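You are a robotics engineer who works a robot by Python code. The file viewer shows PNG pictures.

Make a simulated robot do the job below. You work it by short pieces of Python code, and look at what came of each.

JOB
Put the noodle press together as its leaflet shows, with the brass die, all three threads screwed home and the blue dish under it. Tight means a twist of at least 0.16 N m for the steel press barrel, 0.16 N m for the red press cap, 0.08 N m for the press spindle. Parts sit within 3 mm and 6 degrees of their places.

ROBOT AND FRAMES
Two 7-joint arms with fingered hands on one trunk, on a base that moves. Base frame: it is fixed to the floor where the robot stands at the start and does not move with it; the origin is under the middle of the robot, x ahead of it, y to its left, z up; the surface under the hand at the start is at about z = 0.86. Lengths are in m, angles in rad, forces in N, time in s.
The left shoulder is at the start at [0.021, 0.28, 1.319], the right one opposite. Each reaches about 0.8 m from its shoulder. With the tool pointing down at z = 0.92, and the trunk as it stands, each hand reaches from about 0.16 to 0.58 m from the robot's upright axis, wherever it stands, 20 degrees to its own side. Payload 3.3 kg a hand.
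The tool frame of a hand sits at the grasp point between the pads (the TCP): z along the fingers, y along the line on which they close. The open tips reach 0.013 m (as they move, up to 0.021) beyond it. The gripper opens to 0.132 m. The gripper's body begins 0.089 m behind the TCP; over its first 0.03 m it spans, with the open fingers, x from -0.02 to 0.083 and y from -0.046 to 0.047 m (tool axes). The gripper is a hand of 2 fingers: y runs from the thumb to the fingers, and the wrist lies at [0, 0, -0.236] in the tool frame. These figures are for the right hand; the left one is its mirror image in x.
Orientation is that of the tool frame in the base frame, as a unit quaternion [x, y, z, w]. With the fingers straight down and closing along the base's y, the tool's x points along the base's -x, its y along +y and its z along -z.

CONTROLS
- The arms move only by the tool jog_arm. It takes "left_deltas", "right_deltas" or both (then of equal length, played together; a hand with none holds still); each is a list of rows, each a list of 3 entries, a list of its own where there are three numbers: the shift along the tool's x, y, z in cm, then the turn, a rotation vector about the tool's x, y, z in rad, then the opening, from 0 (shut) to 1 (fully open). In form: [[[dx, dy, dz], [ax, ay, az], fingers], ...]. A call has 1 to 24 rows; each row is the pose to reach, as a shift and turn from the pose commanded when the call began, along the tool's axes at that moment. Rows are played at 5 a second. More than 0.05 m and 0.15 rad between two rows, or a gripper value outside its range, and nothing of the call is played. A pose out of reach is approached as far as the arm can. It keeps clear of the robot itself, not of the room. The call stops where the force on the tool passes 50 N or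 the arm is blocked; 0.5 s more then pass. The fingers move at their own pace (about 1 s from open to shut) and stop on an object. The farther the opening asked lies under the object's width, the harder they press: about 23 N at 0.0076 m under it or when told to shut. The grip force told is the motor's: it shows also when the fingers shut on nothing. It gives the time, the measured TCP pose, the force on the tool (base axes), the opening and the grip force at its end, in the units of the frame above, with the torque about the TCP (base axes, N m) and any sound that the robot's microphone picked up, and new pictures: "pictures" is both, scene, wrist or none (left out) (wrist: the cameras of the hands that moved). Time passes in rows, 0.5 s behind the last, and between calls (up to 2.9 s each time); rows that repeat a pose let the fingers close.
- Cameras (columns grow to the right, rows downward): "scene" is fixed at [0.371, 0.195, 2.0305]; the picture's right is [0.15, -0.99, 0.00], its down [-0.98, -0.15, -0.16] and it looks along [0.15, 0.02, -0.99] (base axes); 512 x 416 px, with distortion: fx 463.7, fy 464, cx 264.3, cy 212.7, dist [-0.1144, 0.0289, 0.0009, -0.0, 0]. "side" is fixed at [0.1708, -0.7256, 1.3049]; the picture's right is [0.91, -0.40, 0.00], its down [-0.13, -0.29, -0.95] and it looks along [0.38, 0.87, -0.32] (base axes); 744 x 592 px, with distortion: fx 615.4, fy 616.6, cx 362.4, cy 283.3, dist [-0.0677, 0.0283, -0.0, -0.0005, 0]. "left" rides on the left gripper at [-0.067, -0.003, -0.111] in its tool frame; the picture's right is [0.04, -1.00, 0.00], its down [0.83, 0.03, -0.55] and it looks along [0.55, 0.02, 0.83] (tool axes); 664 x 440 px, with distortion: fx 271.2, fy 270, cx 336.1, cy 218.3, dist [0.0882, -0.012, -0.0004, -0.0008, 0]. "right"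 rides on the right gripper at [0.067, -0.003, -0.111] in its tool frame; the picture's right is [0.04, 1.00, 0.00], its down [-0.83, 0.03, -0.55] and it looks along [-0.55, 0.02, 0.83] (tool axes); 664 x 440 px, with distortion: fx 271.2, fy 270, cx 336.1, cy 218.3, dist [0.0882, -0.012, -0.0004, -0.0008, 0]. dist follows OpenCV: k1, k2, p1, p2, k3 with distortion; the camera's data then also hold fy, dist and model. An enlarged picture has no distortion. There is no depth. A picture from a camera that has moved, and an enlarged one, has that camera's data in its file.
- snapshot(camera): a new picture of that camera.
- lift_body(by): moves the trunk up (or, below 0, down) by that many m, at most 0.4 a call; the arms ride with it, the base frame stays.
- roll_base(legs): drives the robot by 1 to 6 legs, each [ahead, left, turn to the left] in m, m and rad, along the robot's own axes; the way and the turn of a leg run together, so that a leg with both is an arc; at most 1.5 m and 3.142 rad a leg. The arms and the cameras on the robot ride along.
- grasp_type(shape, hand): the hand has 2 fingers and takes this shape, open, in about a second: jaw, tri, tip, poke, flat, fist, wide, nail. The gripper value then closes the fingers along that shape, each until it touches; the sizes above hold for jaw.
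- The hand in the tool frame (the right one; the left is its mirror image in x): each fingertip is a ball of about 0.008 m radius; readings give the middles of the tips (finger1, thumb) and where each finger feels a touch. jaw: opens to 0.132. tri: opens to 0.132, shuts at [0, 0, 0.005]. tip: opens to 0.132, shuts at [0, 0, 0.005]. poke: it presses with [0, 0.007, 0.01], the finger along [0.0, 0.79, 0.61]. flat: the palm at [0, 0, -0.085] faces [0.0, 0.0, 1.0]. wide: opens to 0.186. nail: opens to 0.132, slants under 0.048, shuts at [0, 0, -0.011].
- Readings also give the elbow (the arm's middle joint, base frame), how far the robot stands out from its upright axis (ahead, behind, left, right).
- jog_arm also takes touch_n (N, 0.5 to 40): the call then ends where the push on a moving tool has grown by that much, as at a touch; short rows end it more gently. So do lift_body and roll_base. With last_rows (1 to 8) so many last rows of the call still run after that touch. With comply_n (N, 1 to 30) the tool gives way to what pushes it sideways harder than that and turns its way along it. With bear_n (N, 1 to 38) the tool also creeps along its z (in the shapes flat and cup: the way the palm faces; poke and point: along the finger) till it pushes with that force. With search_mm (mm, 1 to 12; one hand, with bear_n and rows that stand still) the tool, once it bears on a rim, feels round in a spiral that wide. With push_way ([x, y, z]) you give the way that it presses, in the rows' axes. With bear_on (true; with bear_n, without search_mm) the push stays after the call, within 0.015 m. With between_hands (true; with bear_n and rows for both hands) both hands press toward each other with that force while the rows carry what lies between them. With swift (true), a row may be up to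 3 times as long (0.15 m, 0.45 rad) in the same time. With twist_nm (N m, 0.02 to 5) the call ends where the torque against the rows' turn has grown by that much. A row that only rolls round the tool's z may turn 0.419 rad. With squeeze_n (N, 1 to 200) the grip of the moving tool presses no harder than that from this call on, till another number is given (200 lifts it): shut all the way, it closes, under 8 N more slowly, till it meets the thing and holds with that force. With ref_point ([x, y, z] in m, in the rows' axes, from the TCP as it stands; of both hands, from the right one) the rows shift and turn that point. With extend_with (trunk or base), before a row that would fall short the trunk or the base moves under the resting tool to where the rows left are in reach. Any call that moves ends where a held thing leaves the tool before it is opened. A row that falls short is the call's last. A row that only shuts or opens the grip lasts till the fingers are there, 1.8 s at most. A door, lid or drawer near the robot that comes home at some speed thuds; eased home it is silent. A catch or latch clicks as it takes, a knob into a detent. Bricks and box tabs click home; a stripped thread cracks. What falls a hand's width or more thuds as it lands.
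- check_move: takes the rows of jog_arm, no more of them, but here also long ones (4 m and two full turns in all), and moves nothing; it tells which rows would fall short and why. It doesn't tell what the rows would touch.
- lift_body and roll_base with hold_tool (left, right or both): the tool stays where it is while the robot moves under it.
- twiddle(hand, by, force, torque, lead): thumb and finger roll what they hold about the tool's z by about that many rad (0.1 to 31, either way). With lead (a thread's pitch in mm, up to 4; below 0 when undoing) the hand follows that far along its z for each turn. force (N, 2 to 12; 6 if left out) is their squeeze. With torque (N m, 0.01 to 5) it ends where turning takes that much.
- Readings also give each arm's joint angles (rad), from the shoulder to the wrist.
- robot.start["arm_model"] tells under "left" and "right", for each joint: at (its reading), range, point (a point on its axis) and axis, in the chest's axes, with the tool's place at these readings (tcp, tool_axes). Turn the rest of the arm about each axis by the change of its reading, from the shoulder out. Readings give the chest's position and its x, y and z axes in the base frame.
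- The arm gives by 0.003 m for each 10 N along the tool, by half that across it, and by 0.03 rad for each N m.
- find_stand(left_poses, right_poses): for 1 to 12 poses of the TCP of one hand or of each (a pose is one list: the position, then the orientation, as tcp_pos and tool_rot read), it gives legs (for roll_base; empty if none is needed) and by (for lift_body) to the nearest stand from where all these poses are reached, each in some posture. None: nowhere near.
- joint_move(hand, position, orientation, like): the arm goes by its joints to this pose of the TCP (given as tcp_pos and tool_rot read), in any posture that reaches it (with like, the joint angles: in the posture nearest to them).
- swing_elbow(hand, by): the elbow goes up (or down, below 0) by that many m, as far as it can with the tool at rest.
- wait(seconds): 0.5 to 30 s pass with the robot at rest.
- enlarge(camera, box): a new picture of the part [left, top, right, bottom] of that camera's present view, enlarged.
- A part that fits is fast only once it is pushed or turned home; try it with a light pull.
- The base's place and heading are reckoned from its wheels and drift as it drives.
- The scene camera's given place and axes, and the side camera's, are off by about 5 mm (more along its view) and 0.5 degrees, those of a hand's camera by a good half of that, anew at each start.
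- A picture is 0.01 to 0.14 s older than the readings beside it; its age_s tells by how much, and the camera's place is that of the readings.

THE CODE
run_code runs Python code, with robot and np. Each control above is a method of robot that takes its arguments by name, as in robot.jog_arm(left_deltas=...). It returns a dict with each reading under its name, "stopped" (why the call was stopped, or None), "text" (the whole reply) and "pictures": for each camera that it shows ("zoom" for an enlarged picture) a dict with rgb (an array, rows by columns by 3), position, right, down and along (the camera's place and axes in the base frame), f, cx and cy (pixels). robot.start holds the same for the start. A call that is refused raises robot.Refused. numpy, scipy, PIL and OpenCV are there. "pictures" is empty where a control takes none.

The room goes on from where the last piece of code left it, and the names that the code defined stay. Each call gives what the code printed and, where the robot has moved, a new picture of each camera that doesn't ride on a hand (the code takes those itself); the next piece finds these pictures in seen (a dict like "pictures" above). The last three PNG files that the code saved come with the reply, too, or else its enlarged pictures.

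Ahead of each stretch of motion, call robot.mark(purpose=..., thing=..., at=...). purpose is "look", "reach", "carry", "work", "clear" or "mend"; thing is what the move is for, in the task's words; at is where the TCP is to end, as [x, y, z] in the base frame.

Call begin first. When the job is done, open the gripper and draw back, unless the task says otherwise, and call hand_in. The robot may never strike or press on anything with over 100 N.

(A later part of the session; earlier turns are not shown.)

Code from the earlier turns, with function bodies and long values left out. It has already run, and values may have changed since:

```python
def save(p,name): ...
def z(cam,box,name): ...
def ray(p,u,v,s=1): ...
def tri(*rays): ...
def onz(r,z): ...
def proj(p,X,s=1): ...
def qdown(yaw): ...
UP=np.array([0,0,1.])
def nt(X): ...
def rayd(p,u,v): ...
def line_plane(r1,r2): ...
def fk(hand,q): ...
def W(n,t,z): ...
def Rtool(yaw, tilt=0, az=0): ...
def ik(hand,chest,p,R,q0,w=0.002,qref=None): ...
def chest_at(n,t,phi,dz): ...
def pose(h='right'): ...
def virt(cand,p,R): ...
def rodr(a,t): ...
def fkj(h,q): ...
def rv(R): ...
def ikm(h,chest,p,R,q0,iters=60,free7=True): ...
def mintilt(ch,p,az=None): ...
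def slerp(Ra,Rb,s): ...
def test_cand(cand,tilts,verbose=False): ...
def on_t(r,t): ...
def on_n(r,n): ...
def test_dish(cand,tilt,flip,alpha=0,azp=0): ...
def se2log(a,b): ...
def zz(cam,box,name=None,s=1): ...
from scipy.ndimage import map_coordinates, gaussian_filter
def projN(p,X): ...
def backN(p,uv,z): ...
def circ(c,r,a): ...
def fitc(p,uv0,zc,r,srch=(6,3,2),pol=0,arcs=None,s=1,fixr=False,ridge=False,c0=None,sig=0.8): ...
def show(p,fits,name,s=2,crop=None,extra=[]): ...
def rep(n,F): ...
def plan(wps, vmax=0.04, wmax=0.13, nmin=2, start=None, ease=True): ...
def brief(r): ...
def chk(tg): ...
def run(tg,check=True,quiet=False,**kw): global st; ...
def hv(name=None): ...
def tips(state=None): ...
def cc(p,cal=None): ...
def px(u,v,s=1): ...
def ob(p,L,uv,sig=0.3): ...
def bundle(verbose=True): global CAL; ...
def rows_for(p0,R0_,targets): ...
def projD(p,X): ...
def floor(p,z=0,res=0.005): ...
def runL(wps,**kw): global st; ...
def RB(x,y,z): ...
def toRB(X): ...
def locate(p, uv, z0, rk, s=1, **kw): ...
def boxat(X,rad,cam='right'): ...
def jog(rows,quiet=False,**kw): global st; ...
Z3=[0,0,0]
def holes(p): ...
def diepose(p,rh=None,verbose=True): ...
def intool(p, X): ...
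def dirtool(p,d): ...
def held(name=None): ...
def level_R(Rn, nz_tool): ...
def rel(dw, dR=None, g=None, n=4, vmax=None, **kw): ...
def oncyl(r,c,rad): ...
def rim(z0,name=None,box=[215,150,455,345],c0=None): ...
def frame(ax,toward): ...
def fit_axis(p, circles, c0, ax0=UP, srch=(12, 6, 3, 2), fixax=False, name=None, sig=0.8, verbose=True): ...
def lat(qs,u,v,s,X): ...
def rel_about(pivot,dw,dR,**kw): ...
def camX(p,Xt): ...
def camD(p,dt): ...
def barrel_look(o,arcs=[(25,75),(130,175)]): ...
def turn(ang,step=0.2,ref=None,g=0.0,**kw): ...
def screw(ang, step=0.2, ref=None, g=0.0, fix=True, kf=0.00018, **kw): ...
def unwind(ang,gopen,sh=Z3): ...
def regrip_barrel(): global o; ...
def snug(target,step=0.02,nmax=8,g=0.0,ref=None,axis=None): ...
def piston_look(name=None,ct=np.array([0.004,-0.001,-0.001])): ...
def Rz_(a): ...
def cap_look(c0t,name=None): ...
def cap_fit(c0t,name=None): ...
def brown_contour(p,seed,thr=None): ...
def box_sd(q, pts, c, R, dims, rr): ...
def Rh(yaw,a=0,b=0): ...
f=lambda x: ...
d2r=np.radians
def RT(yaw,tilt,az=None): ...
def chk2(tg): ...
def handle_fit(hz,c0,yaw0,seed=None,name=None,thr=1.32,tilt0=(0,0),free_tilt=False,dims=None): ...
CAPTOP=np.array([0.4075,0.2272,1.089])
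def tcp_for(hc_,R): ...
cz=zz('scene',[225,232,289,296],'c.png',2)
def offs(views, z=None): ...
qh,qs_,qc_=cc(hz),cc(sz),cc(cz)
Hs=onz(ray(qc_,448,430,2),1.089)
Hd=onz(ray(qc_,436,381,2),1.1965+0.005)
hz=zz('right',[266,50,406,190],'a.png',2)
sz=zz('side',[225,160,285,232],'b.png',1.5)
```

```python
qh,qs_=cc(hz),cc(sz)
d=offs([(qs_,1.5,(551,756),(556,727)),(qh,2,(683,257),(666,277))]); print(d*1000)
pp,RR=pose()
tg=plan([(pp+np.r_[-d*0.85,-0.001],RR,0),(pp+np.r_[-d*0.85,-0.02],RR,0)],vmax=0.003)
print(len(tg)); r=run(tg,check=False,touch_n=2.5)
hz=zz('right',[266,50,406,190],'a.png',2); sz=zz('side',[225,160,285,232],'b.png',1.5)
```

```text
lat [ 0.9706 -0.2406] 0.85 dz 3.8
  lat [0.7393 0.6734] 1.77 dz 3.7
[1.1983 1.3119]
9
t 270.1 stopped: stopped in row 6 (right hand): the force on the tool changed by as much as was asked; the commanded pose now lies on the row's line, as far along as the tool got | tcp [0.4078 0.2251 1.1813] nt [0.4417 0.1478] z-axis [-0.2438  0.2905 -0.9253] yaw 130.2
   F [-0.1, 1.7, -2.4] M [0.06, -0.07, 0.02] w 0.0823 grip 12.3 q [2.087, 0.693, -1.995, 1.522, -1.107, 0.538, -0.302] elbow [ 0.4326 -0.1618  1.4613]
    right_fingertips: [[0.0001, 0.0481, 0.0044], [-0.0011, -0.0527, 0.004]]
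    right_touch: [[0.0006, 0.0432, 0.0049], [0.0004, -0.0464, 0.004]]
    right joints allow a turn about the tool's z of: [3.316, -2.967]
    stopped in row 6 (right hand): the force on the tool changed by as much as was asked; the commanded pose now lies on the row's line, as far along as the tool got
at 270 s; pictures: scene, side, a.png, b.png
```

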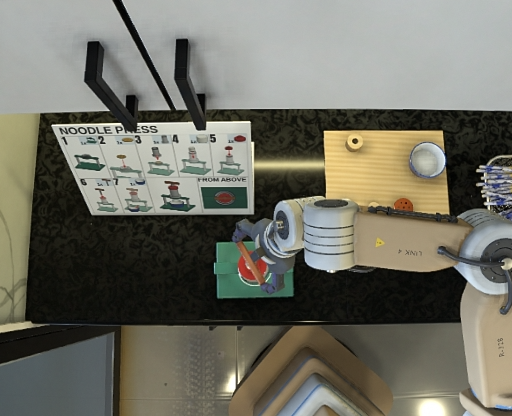

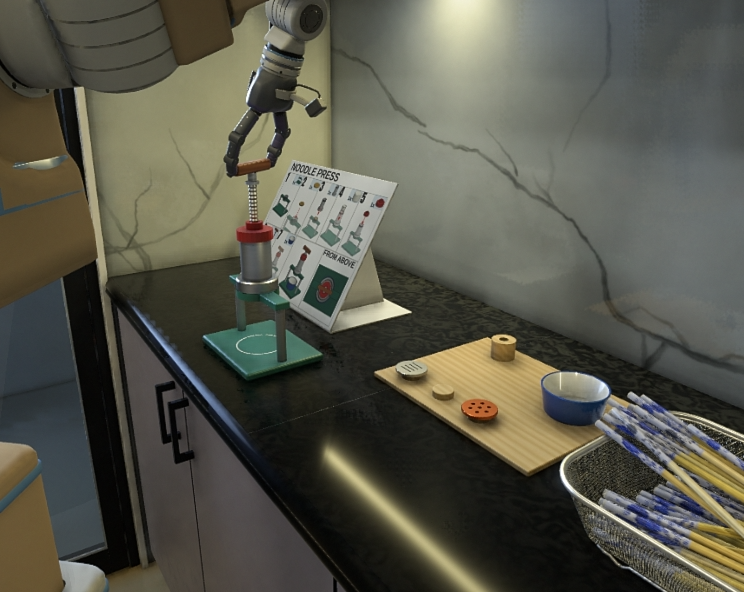

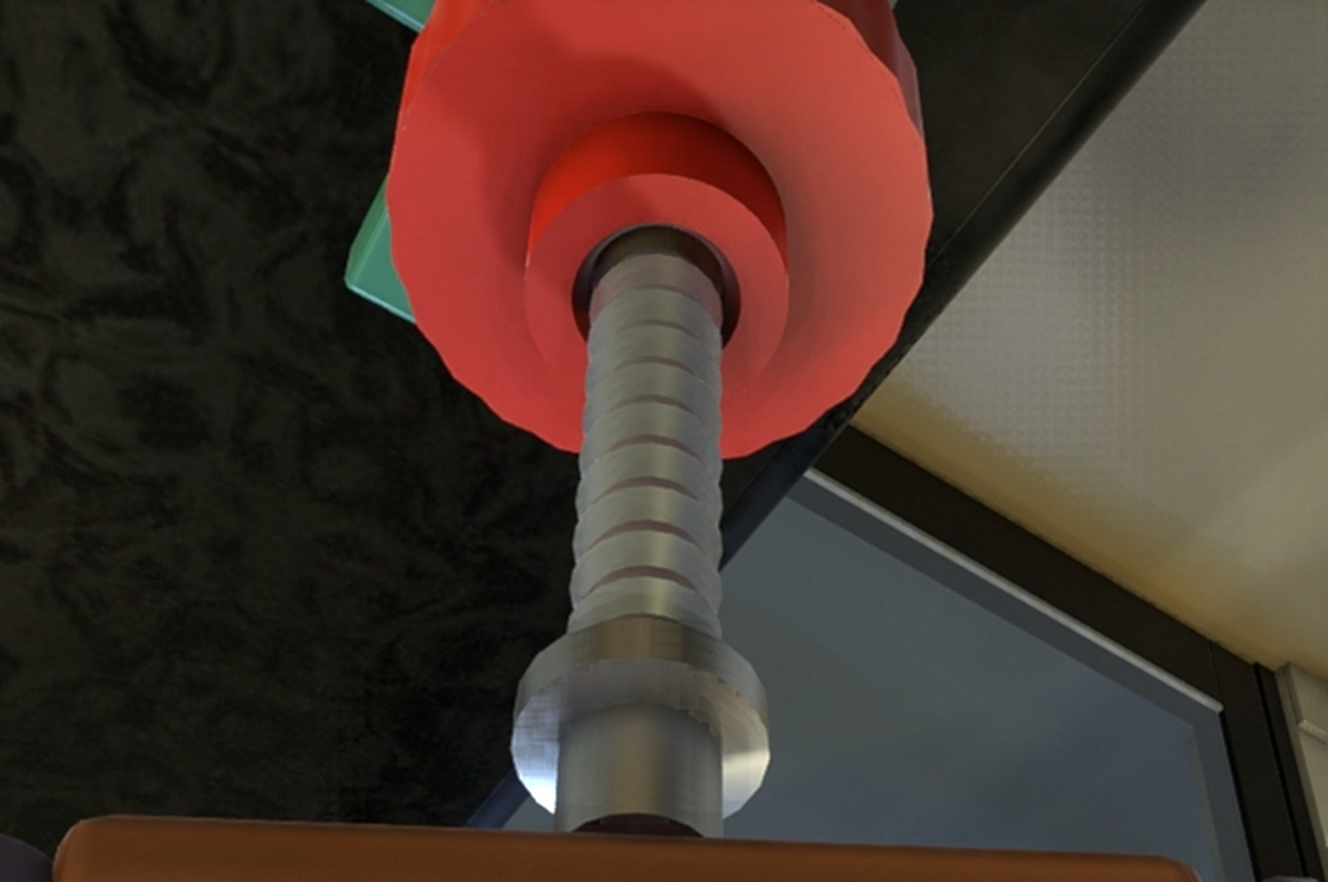

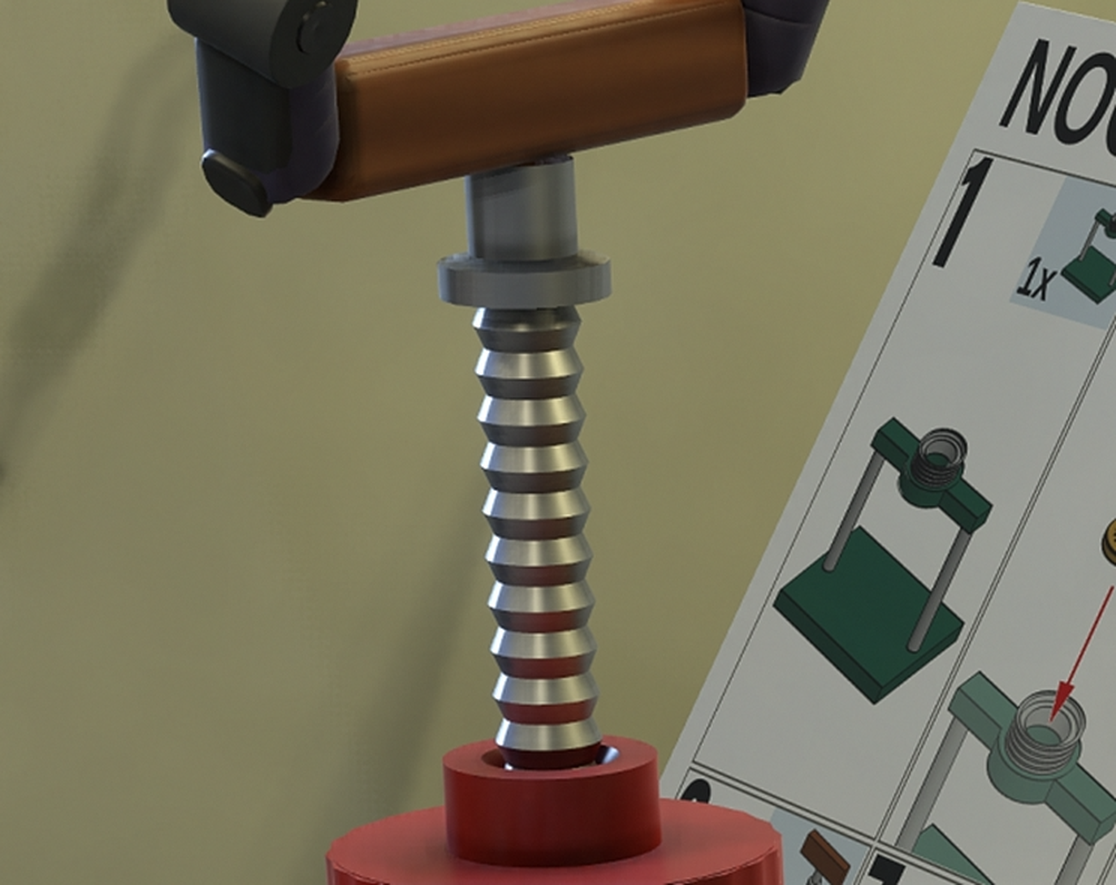

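```python
qh,qs_=cc(hz),cc(sz)
d=offs([(qs_,1.5,(551,756),(524,281)),(qh,2,(657,297),(640.5,735))]); print('collar',d*1000)
pp,RR=pose(); DOWNt=RR.T@(-UP)
r=jog([(Z3,Z3,0.0)]*4,bear_n=3,push_way=[float(x) for x in DOWNt])
hz=zz('right',[266,50,406,190],'a.png',2); sz=zz('side',[225,160,285,232],'b.png',1.5)
```

```text
lat [ 0.9706 -0.2406] -0.18 dz 62.3
  lat [0.754  0.6569] 0.14 dz 63.1
collar [-0.1056  0.3284]
t 271.1 stopped: None | tcp [0.4071 0.2226 1.1804] nt [0.4406 0.1455] z-axis [-0.2443  0.2934 -0.9242] yaw 130.1
   F [1.0, 0.3, 3.3] M [0.06, -0.07, -0.02] w 0.0819 grip 12.2 q [2.084, 0.695, -1.993, 1.524, -1.103, 0.534, -0.302] elbow [ 0.4326 -0.1618  1.4613]
    right_mean force: [1.22, 1.37, 1.83]
    right_fingertips: [[0.0001, 0.0481, 0.0044], [-0.0011, -0.0527, 0.004]]
    right_touch: [[-0.0004, 0.0429, 0.0049], [-0.0002, -0.047, 0.0044]]
    right joints allow a turn about the tool's z of: [3.316, -2.967]
at 271 s; pictures: scene, side, a.png, b.png
```

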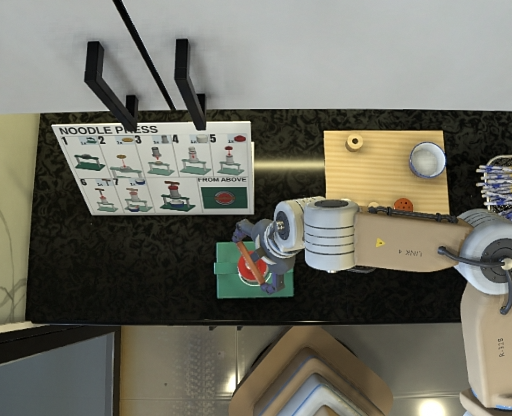

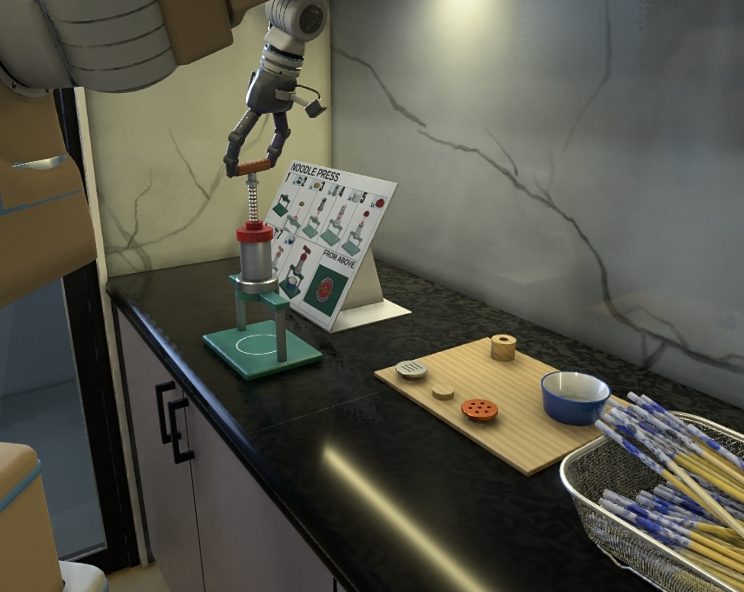

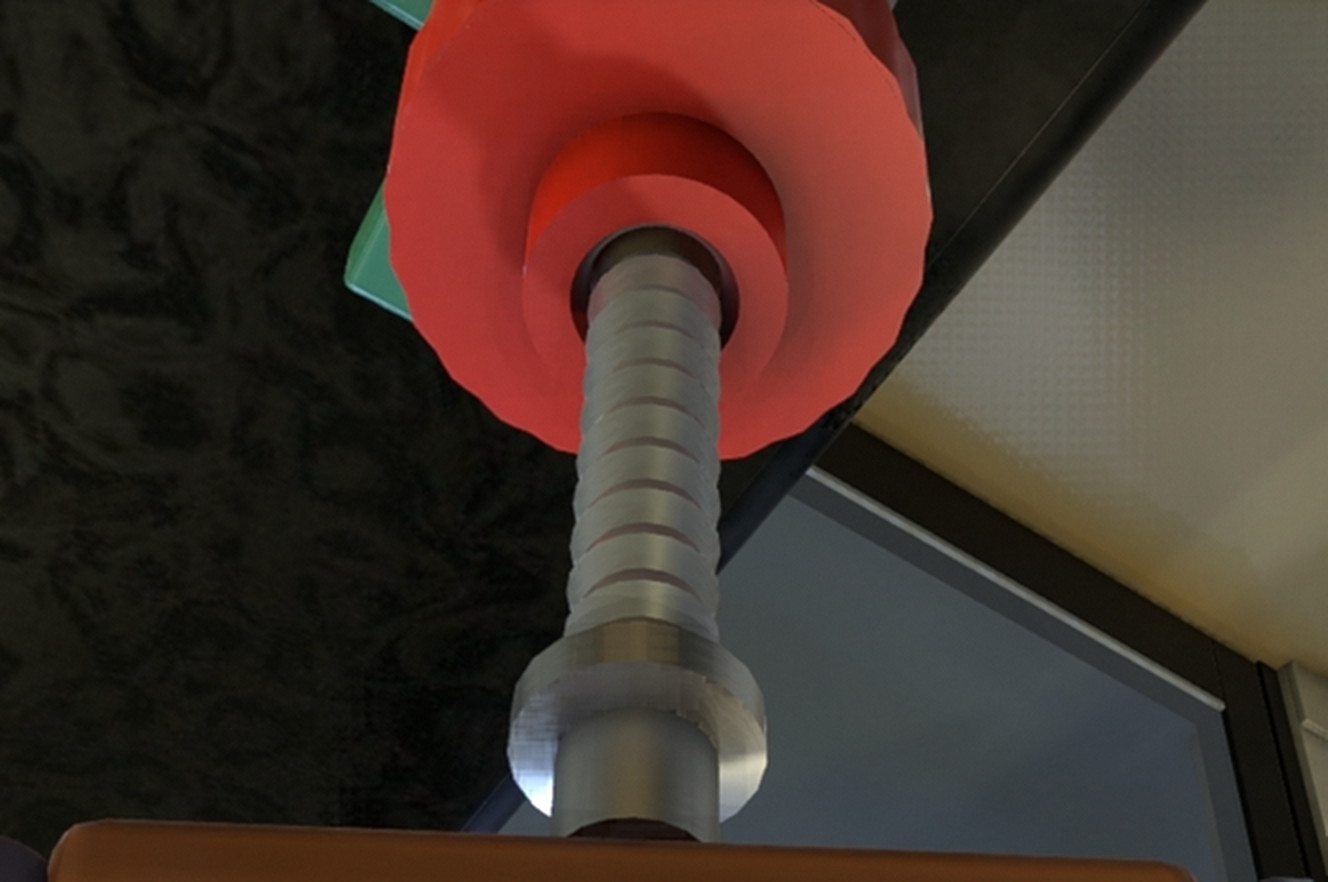

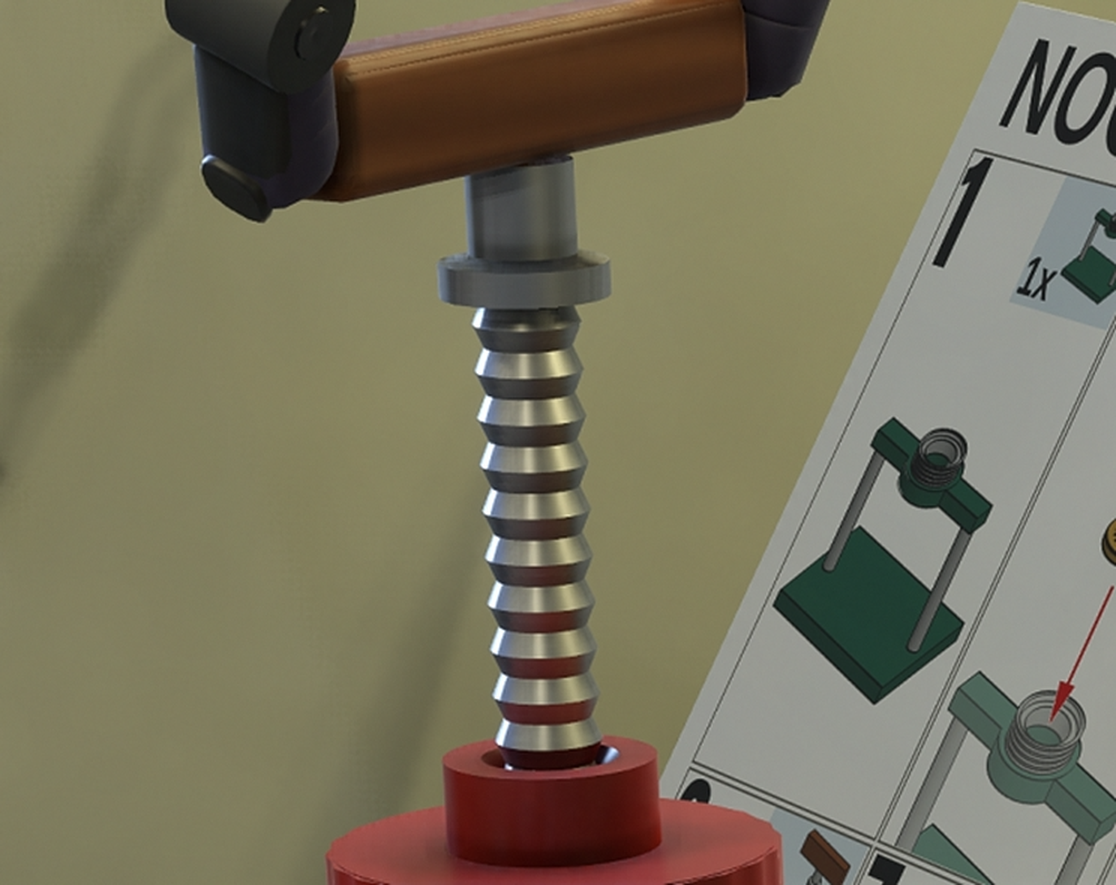

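```python
robot.mark(purpose='work',thing='press spindle',at=[0.4075,0.2272,1.12])
pp,RR=pose(); DOWNt=RR.T@(-UP); ctn=[-0.0012,-0.0020,0.0048]
rows=[(Z3,DOWNt*x,0.0) for x in np.linspace(0,2.5,23)[1:]]
c=robot.check_move(right_deltas=[[list(map(float,a)),list(map(float,b)),g] for a,b,g in rows]); print(c.get('right hand would fall short'))
if not c.get('right hand would fall short'):
    r=jog(rows,bear_n=2.5,push_way=[float(x) for x in DOWNt],ref_point=ctn,twist_nm=0.12)
    hz=zz('right',[266,50,406,190],'a.png',2); sz=zz('side',[225,160,285,232],'b.png',1.5)
```

```text
None
t 276.1 stopped: None | tcp [0.4055 0.2309 1.1761] nt [0.4405 0.1539] z-axis [ 0.3677 -0.0975 -0.9248] yaw -13.6
   F [2.7, 0.6, 0.2] M [0.07, -0.03, -0.01] w 0.0814 grip 12.5 q [2.119, 0.007, -2.217, 1.237, -1.482, 0.447, 2.285] elbow [ 0.3223 -0.0062  1.4912]
    right_fingertips: [[0.0001, 0.0481, 0.0044], [-0.0011, -0.0527, 0.004]]
    right_touch: [[0.0003, 0.0432, 0.0044], [-0.0001, -0.0466, 0.0038]]
    right joints allow a turn about the tool's z of: [0.698, -5.411]
at 276 s; pictures: scene, side, a.png, b.png
```

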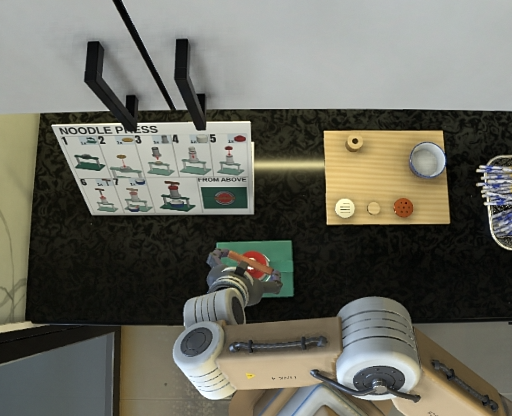

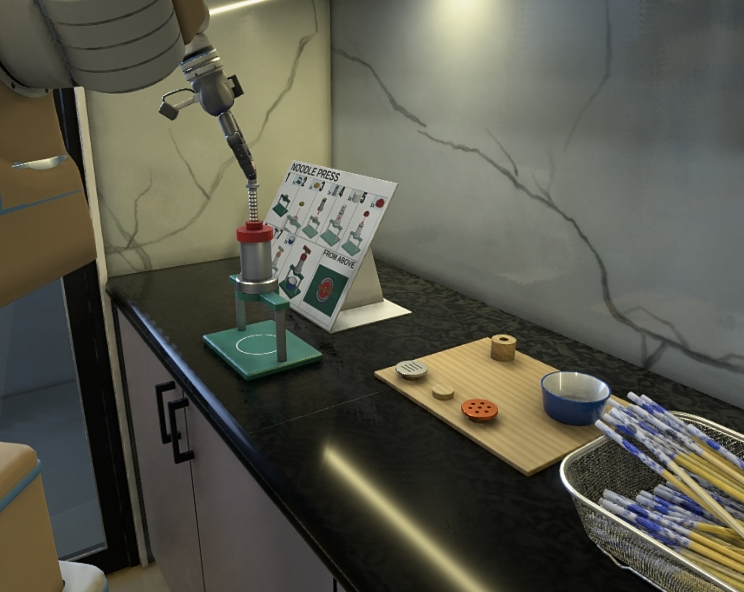

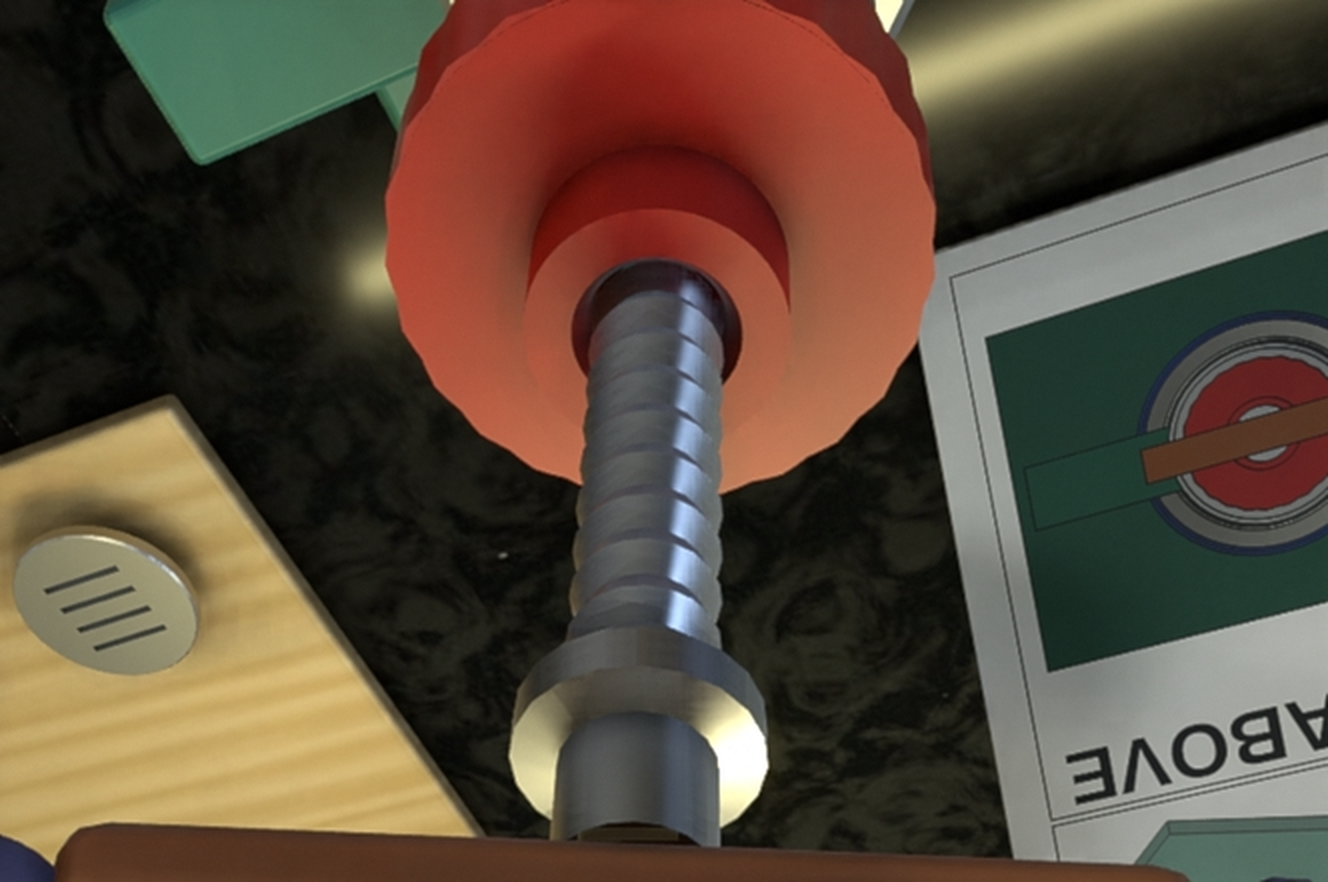

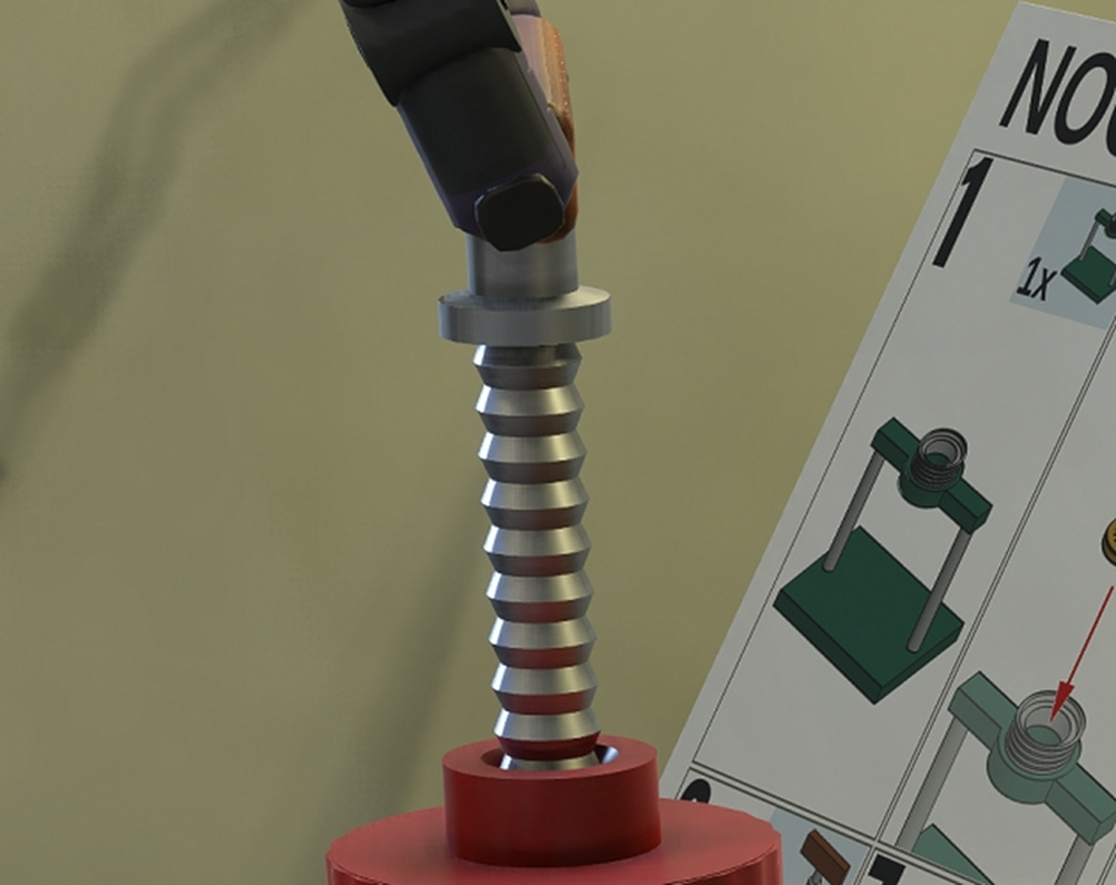

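```python
print(robot.start['arm_model']['right'] if False else '')
cz=zz('scene',[215,232,295,296],'c.png',2)
AX=np.array([0.4075,0.2274,0.0]); LEAD=0.012; RC=0.033; ALPHA=np.arcsin(0.0152/RC)
pp,RR=pose(); psi=np.degrees(np.arctan2(-RR[1,0],-RR[0,0])); phi0=d2r(psi+90); zH0=1.1713
GO=0.85; TIPL=np.array([0,0.0645,0.005]); Rv=RT(psi,0)
def tip_pose(theta,r,z,R=None):
    R=Rv if R is None else R
    return AX+np.array([r*np.cos(theta),r*np.sin(theta),z])-R@TIPL
def crank(a0,a1,n,ease=(True,True)):
    wt=np.ones(n)
    if ease[0]: wt[0]=0.5
    if ease[1]: wt[-1]=0.45; wt[-2]=0.8
    a=a0+(a1-a0)*np.cumsum(wt)/wt.sum()
    return [(tip_pose(phi0+ALPHA-x,RC,zH0+0.002-LEAD*max(x,0)/2/np.pi),Rv,GO) for x in a]
app=[]
for th_,r_,tl_ in [(0,0.0645,20),(7,0.063,14),(17,0.058,8),(28,0.049,3),(38,0.040,0),(42,0.034,0)]:
    R_=RT(psi,tl_); app.append((tip_pose(phi0+d2r(th_),r_,zH0+0.002,R_),R_,GO))
tg1=app+crank(-0.25,2*np.pi,18)
print(chk2(tg1)[0]); print(chk2(app+crank(0,8*np.pi,18))[0])
print(pp,app[0][0],psi)
```

```text
None
None
[0.4055 0.2309 1.1761] [0.4058 0.2278 1.178 ] -13.605589110222784
at 276 s; pictures: scene, side, c.png
```

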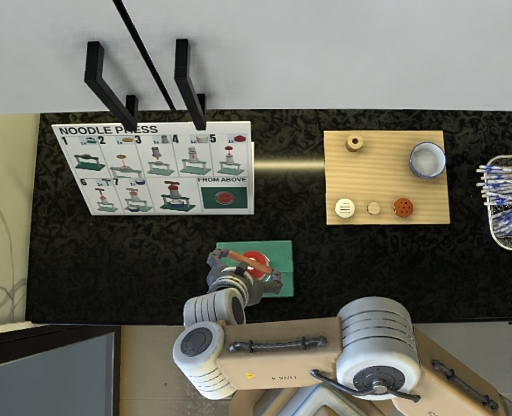

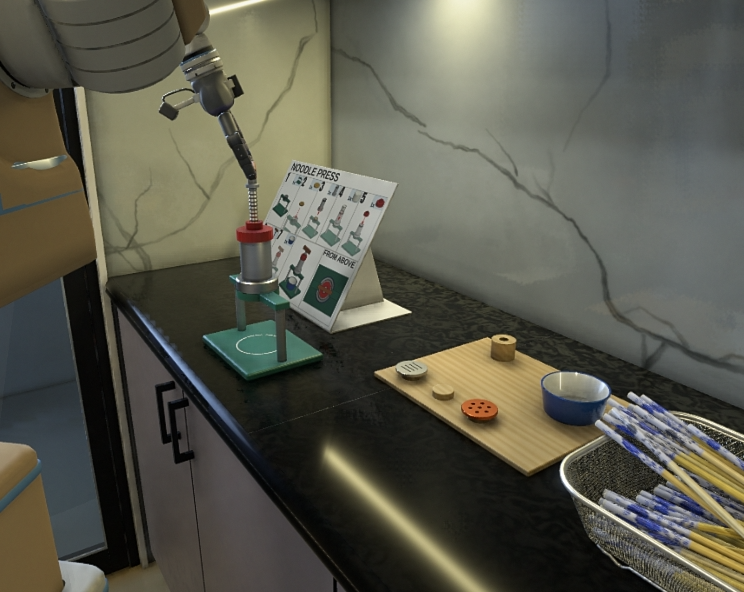

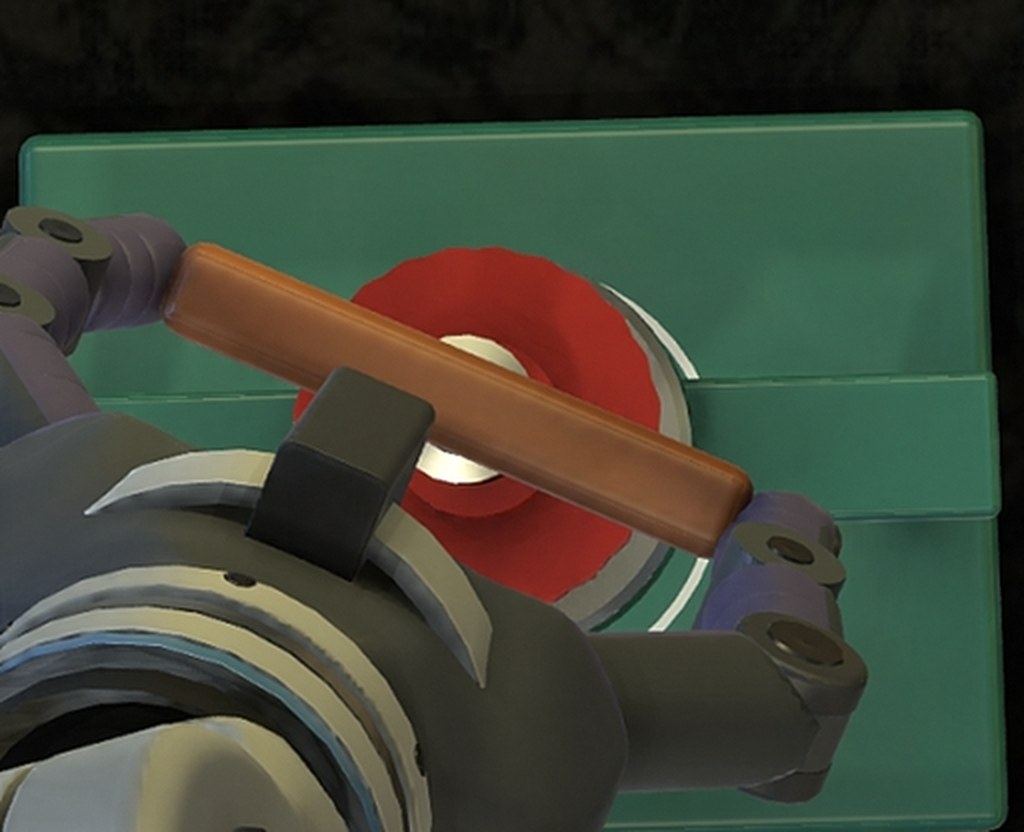

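```python
r=jog([(Z3,Z3,GO)])
sz=zz('side',[225,160,285,232],'b.png',1.5)
# the spindle must still stand on the axis before the finger pushes it
def collar_z(sz,z0):
    q=cc(sz); img=gaussian_filter(sz['rgb'].astype(float),(0.7,0.7,0)); best=[]
    lr=np.array([0.9706,-0.2406,0]); A0=np.array([0.4088,0.2283,0])
    zs=np.arange(z0-0.012,z0+0.012,0.0001); out=[]
    for z in zs:
        P=np.array([A0+[0,0,z]+s*lr for s in(-0.0098,-0.009,0.009,0.0098)]); uv=projN(q,P)
        c=np.stack([map_coordinates(img[...,k],[uv[:,1],uv[:,0]],order=1,mode='nearest') for k in range(3)],-1)
        out.append(np.mean(c[:,2]/(c[:,0]+1)))
    out=np.array(out); m=out>0.5*(out.max()+np.median(out)); return zs[m].mean(),zs[m].max()-zs[m].min()
print(collar_z(sz,1.147))
```

```text
t 278.0 stopped: None | tcp [0.4047 0.2299 1.1763] nt [0.4396 0.1531] z-axis [ 0.3698 -0.0982 -0.9239] yaw -13.1
   F [0.6, 0.6, -0.1] M [0.02, 0.02, 0.03] w 0.1133 grip 0.1 q [2.119, 0.01, -2.213, 1.243, -1.482, 0.443, 2.281] elbow [ 0.3227 -0.009   1.4924]
    right_mean force: [0.84, -0.35, 0.02]
    right_fingertips: [[-0.0006, 0.0641, 0.0054], [0.0, -0.0656, 0.0039]]
    right joints allow a turn about the tool's z of: [0.698, -5.411]
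(np.float64(1.148556521739129), np.float64(0.014899999999998359))
at 278 s; pictures: scene, side, b.png
```

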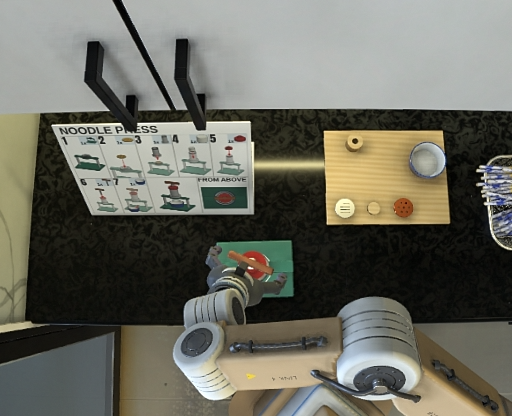

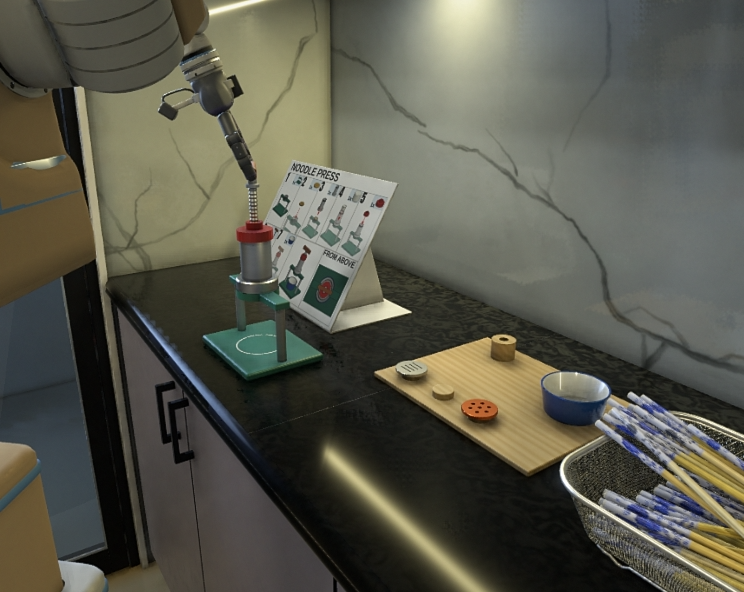

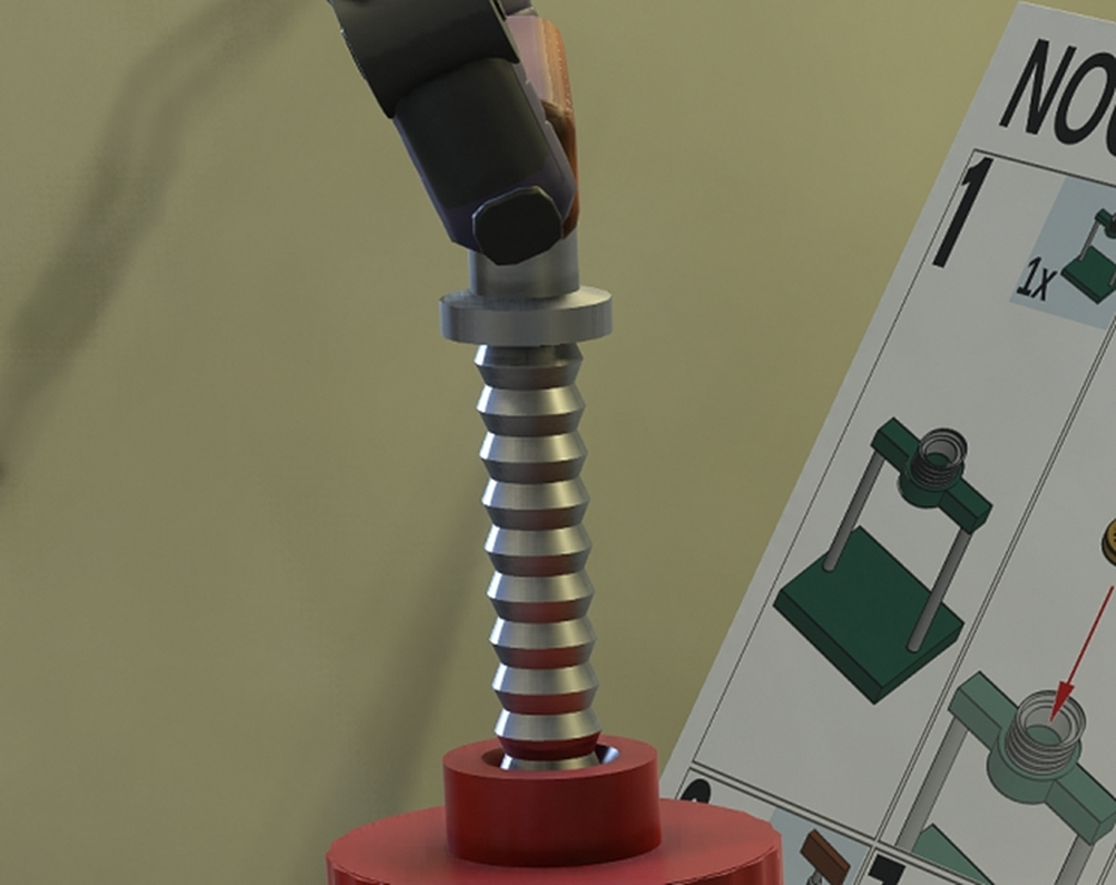

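```python
tg1=app+crank(-0.25,np.pi,13)
r=run(tg1)
h=hv('a.png'); sz=zz('side',[215,150,295,232],'b.png',1.5)
```

```text
t 282.3 stopped: None | tcp [0.4028 0.1305 1.171 ] nt [0.4197 0.0556] z-axis [-0.0013  0.0062 -1.    ] yaw -13.6
   F [0.2, 0.3, -0.2] M [0.02, 0.01, 0.0] w 0.1123 grip 0.1 q [2.288, 0.597, -2.175, 1.827, -1.26, 0.51, 2.4] elbow [ 0.4083 -0.1588  1.5075]
    right_fingertips: [[0.0005, 0.0626, 0.0056], [0.0001, -0.064, 0.0043]]
    right_touch: [[0.0081, 0.0631, 0.002], -]
    right joints allow a turn about the tool's z of: [0.524, -5.411]
at 282 s; pictures: scene, side, a.png, b.png
```

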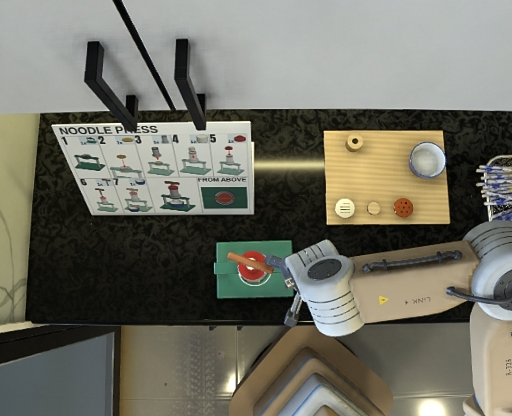

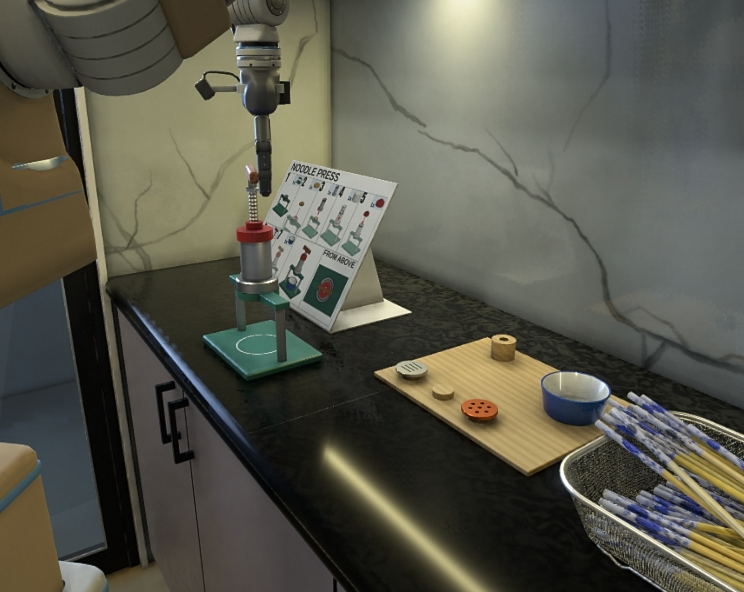

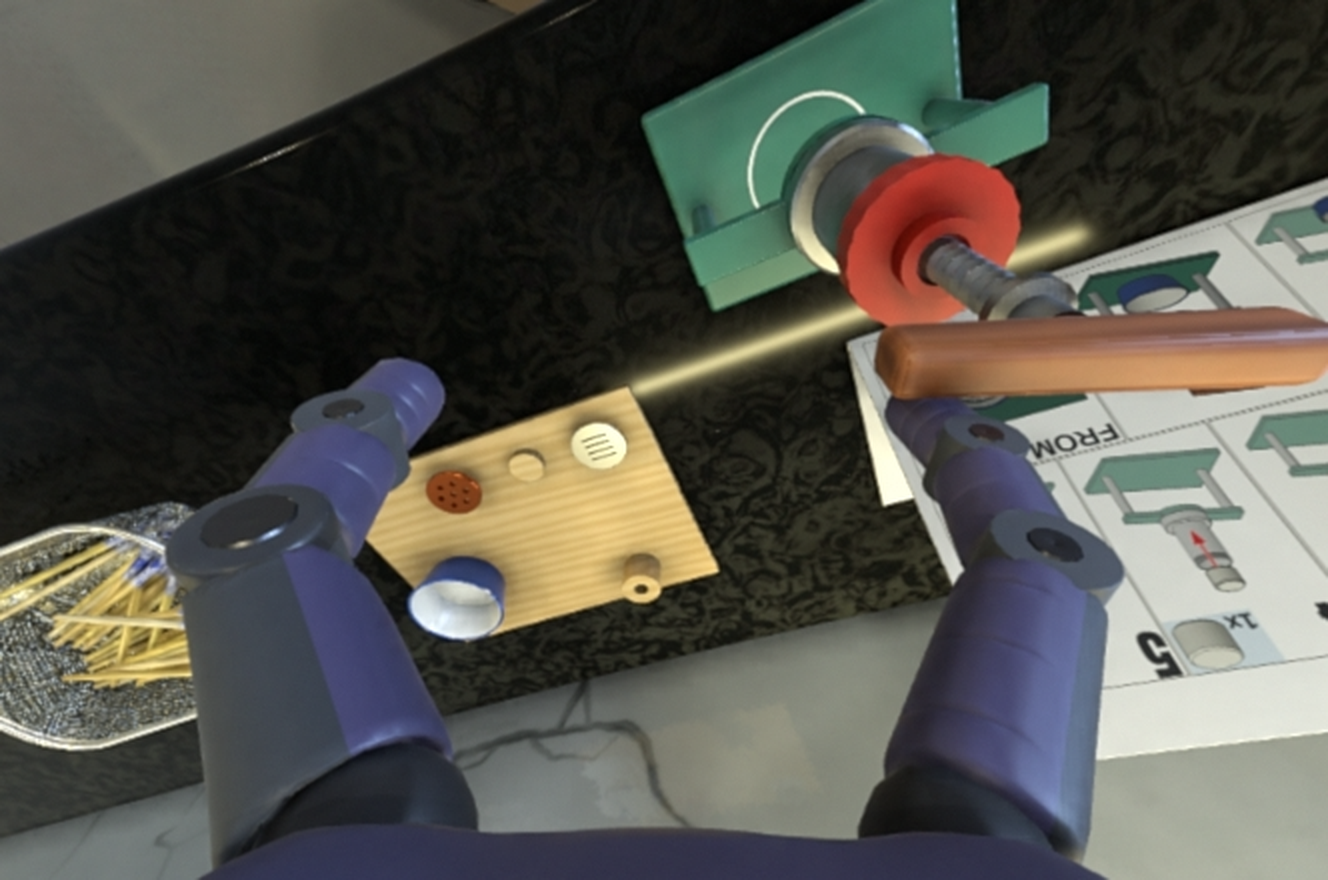

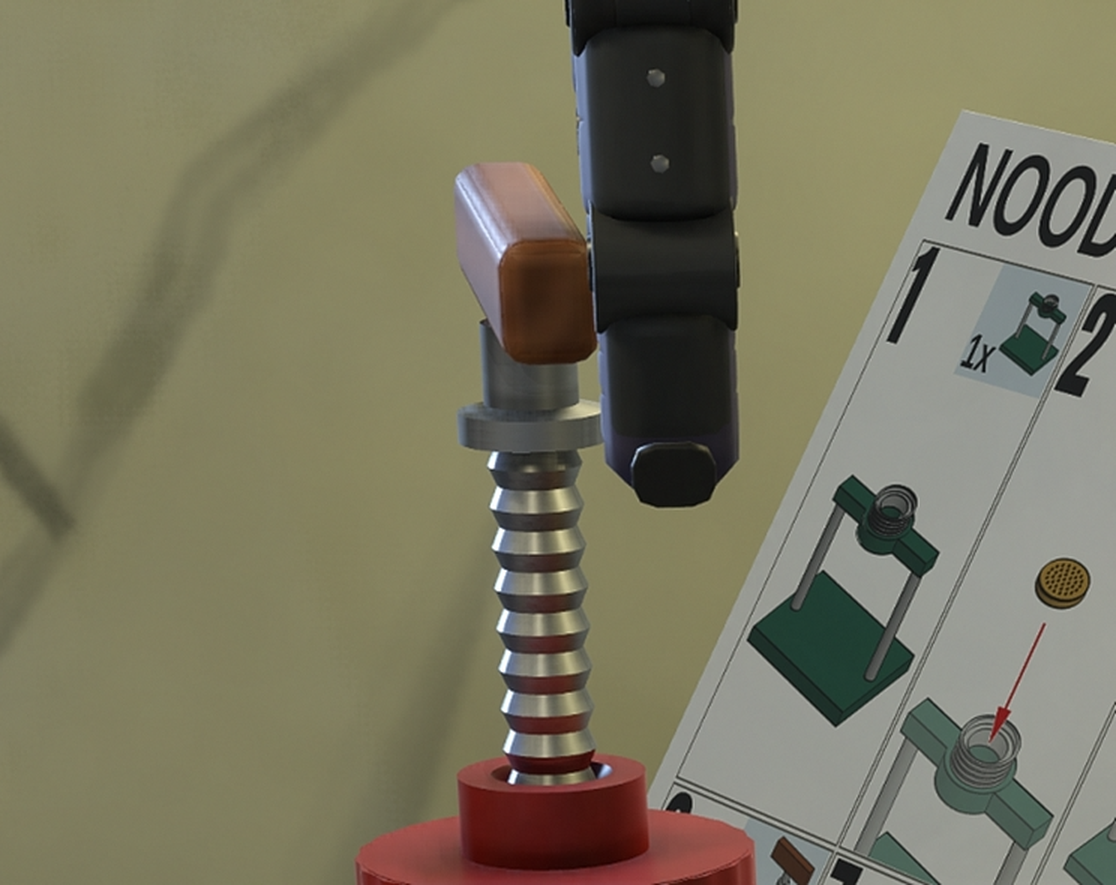

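```python
r=run(crank(np.pi,4.5*np.pi,24))
F=np.linalg.norm(r['right_force'])
if not r['stopped'] and F<3:
    r=run(crank(4.5*np.pi,8*np.pi,24))
h=hv('a.png'); sz=zz('side',[225,185,285,240],'b.png',1.5)
```

```text
t 287.6 stopped: None | tcp [0.4231 0.1756 1.1516] nt [0.4478 0.0963] z-axis [ 0.0017 -0.0022 -1.    ] yaw -13.7
   F [-0.8, 1.2, -0.9] M [-0.03, -0.01, 0.03] w 0.1123 grip 0.0 q [2.182, 0.461, -2.243, 1.557, -1.208, 0.538, 2.276] elbow [ 0.4027 -0.1111  1.4941]
    right_fingertips: [[0.0003, 0.0651, 0.0034], [0.0006, -0.0651, 0.0039]]
    right_touch: [[-0.0009, 0.0579, 0.005], -]
    right joints allow a turn about the tool's z of: [0.698, -5.411]
t 292.9 stopped: None | tcp [0.3832 0.1951 1.1311] nt [0.4121 0.1227] z-axis [ 0.002  -0.0002 -1.    ] yaw -13.7
   F [-0.2, -0.1, -0.5] M [0.0, 0.01, 0.03] w 0.1116 grip 0.1 q [2.108, 0.391, -2.162, 1.578, -1.196, 0.485, 2.396] elbow [ 0.4009 -0.0878  1.4817]
    right_fingertips: [[0.0003, 0.0651, 0.0034], [-0.0003, -0.0634, 0.0036]]
    right_touch: [[-0.008, 0.066, 0.0005], -]
    right joints allow a turn about the tool's z of: [0.698, -5.585]
at 293 s; pictures: scene, side, a.png, b.png
```

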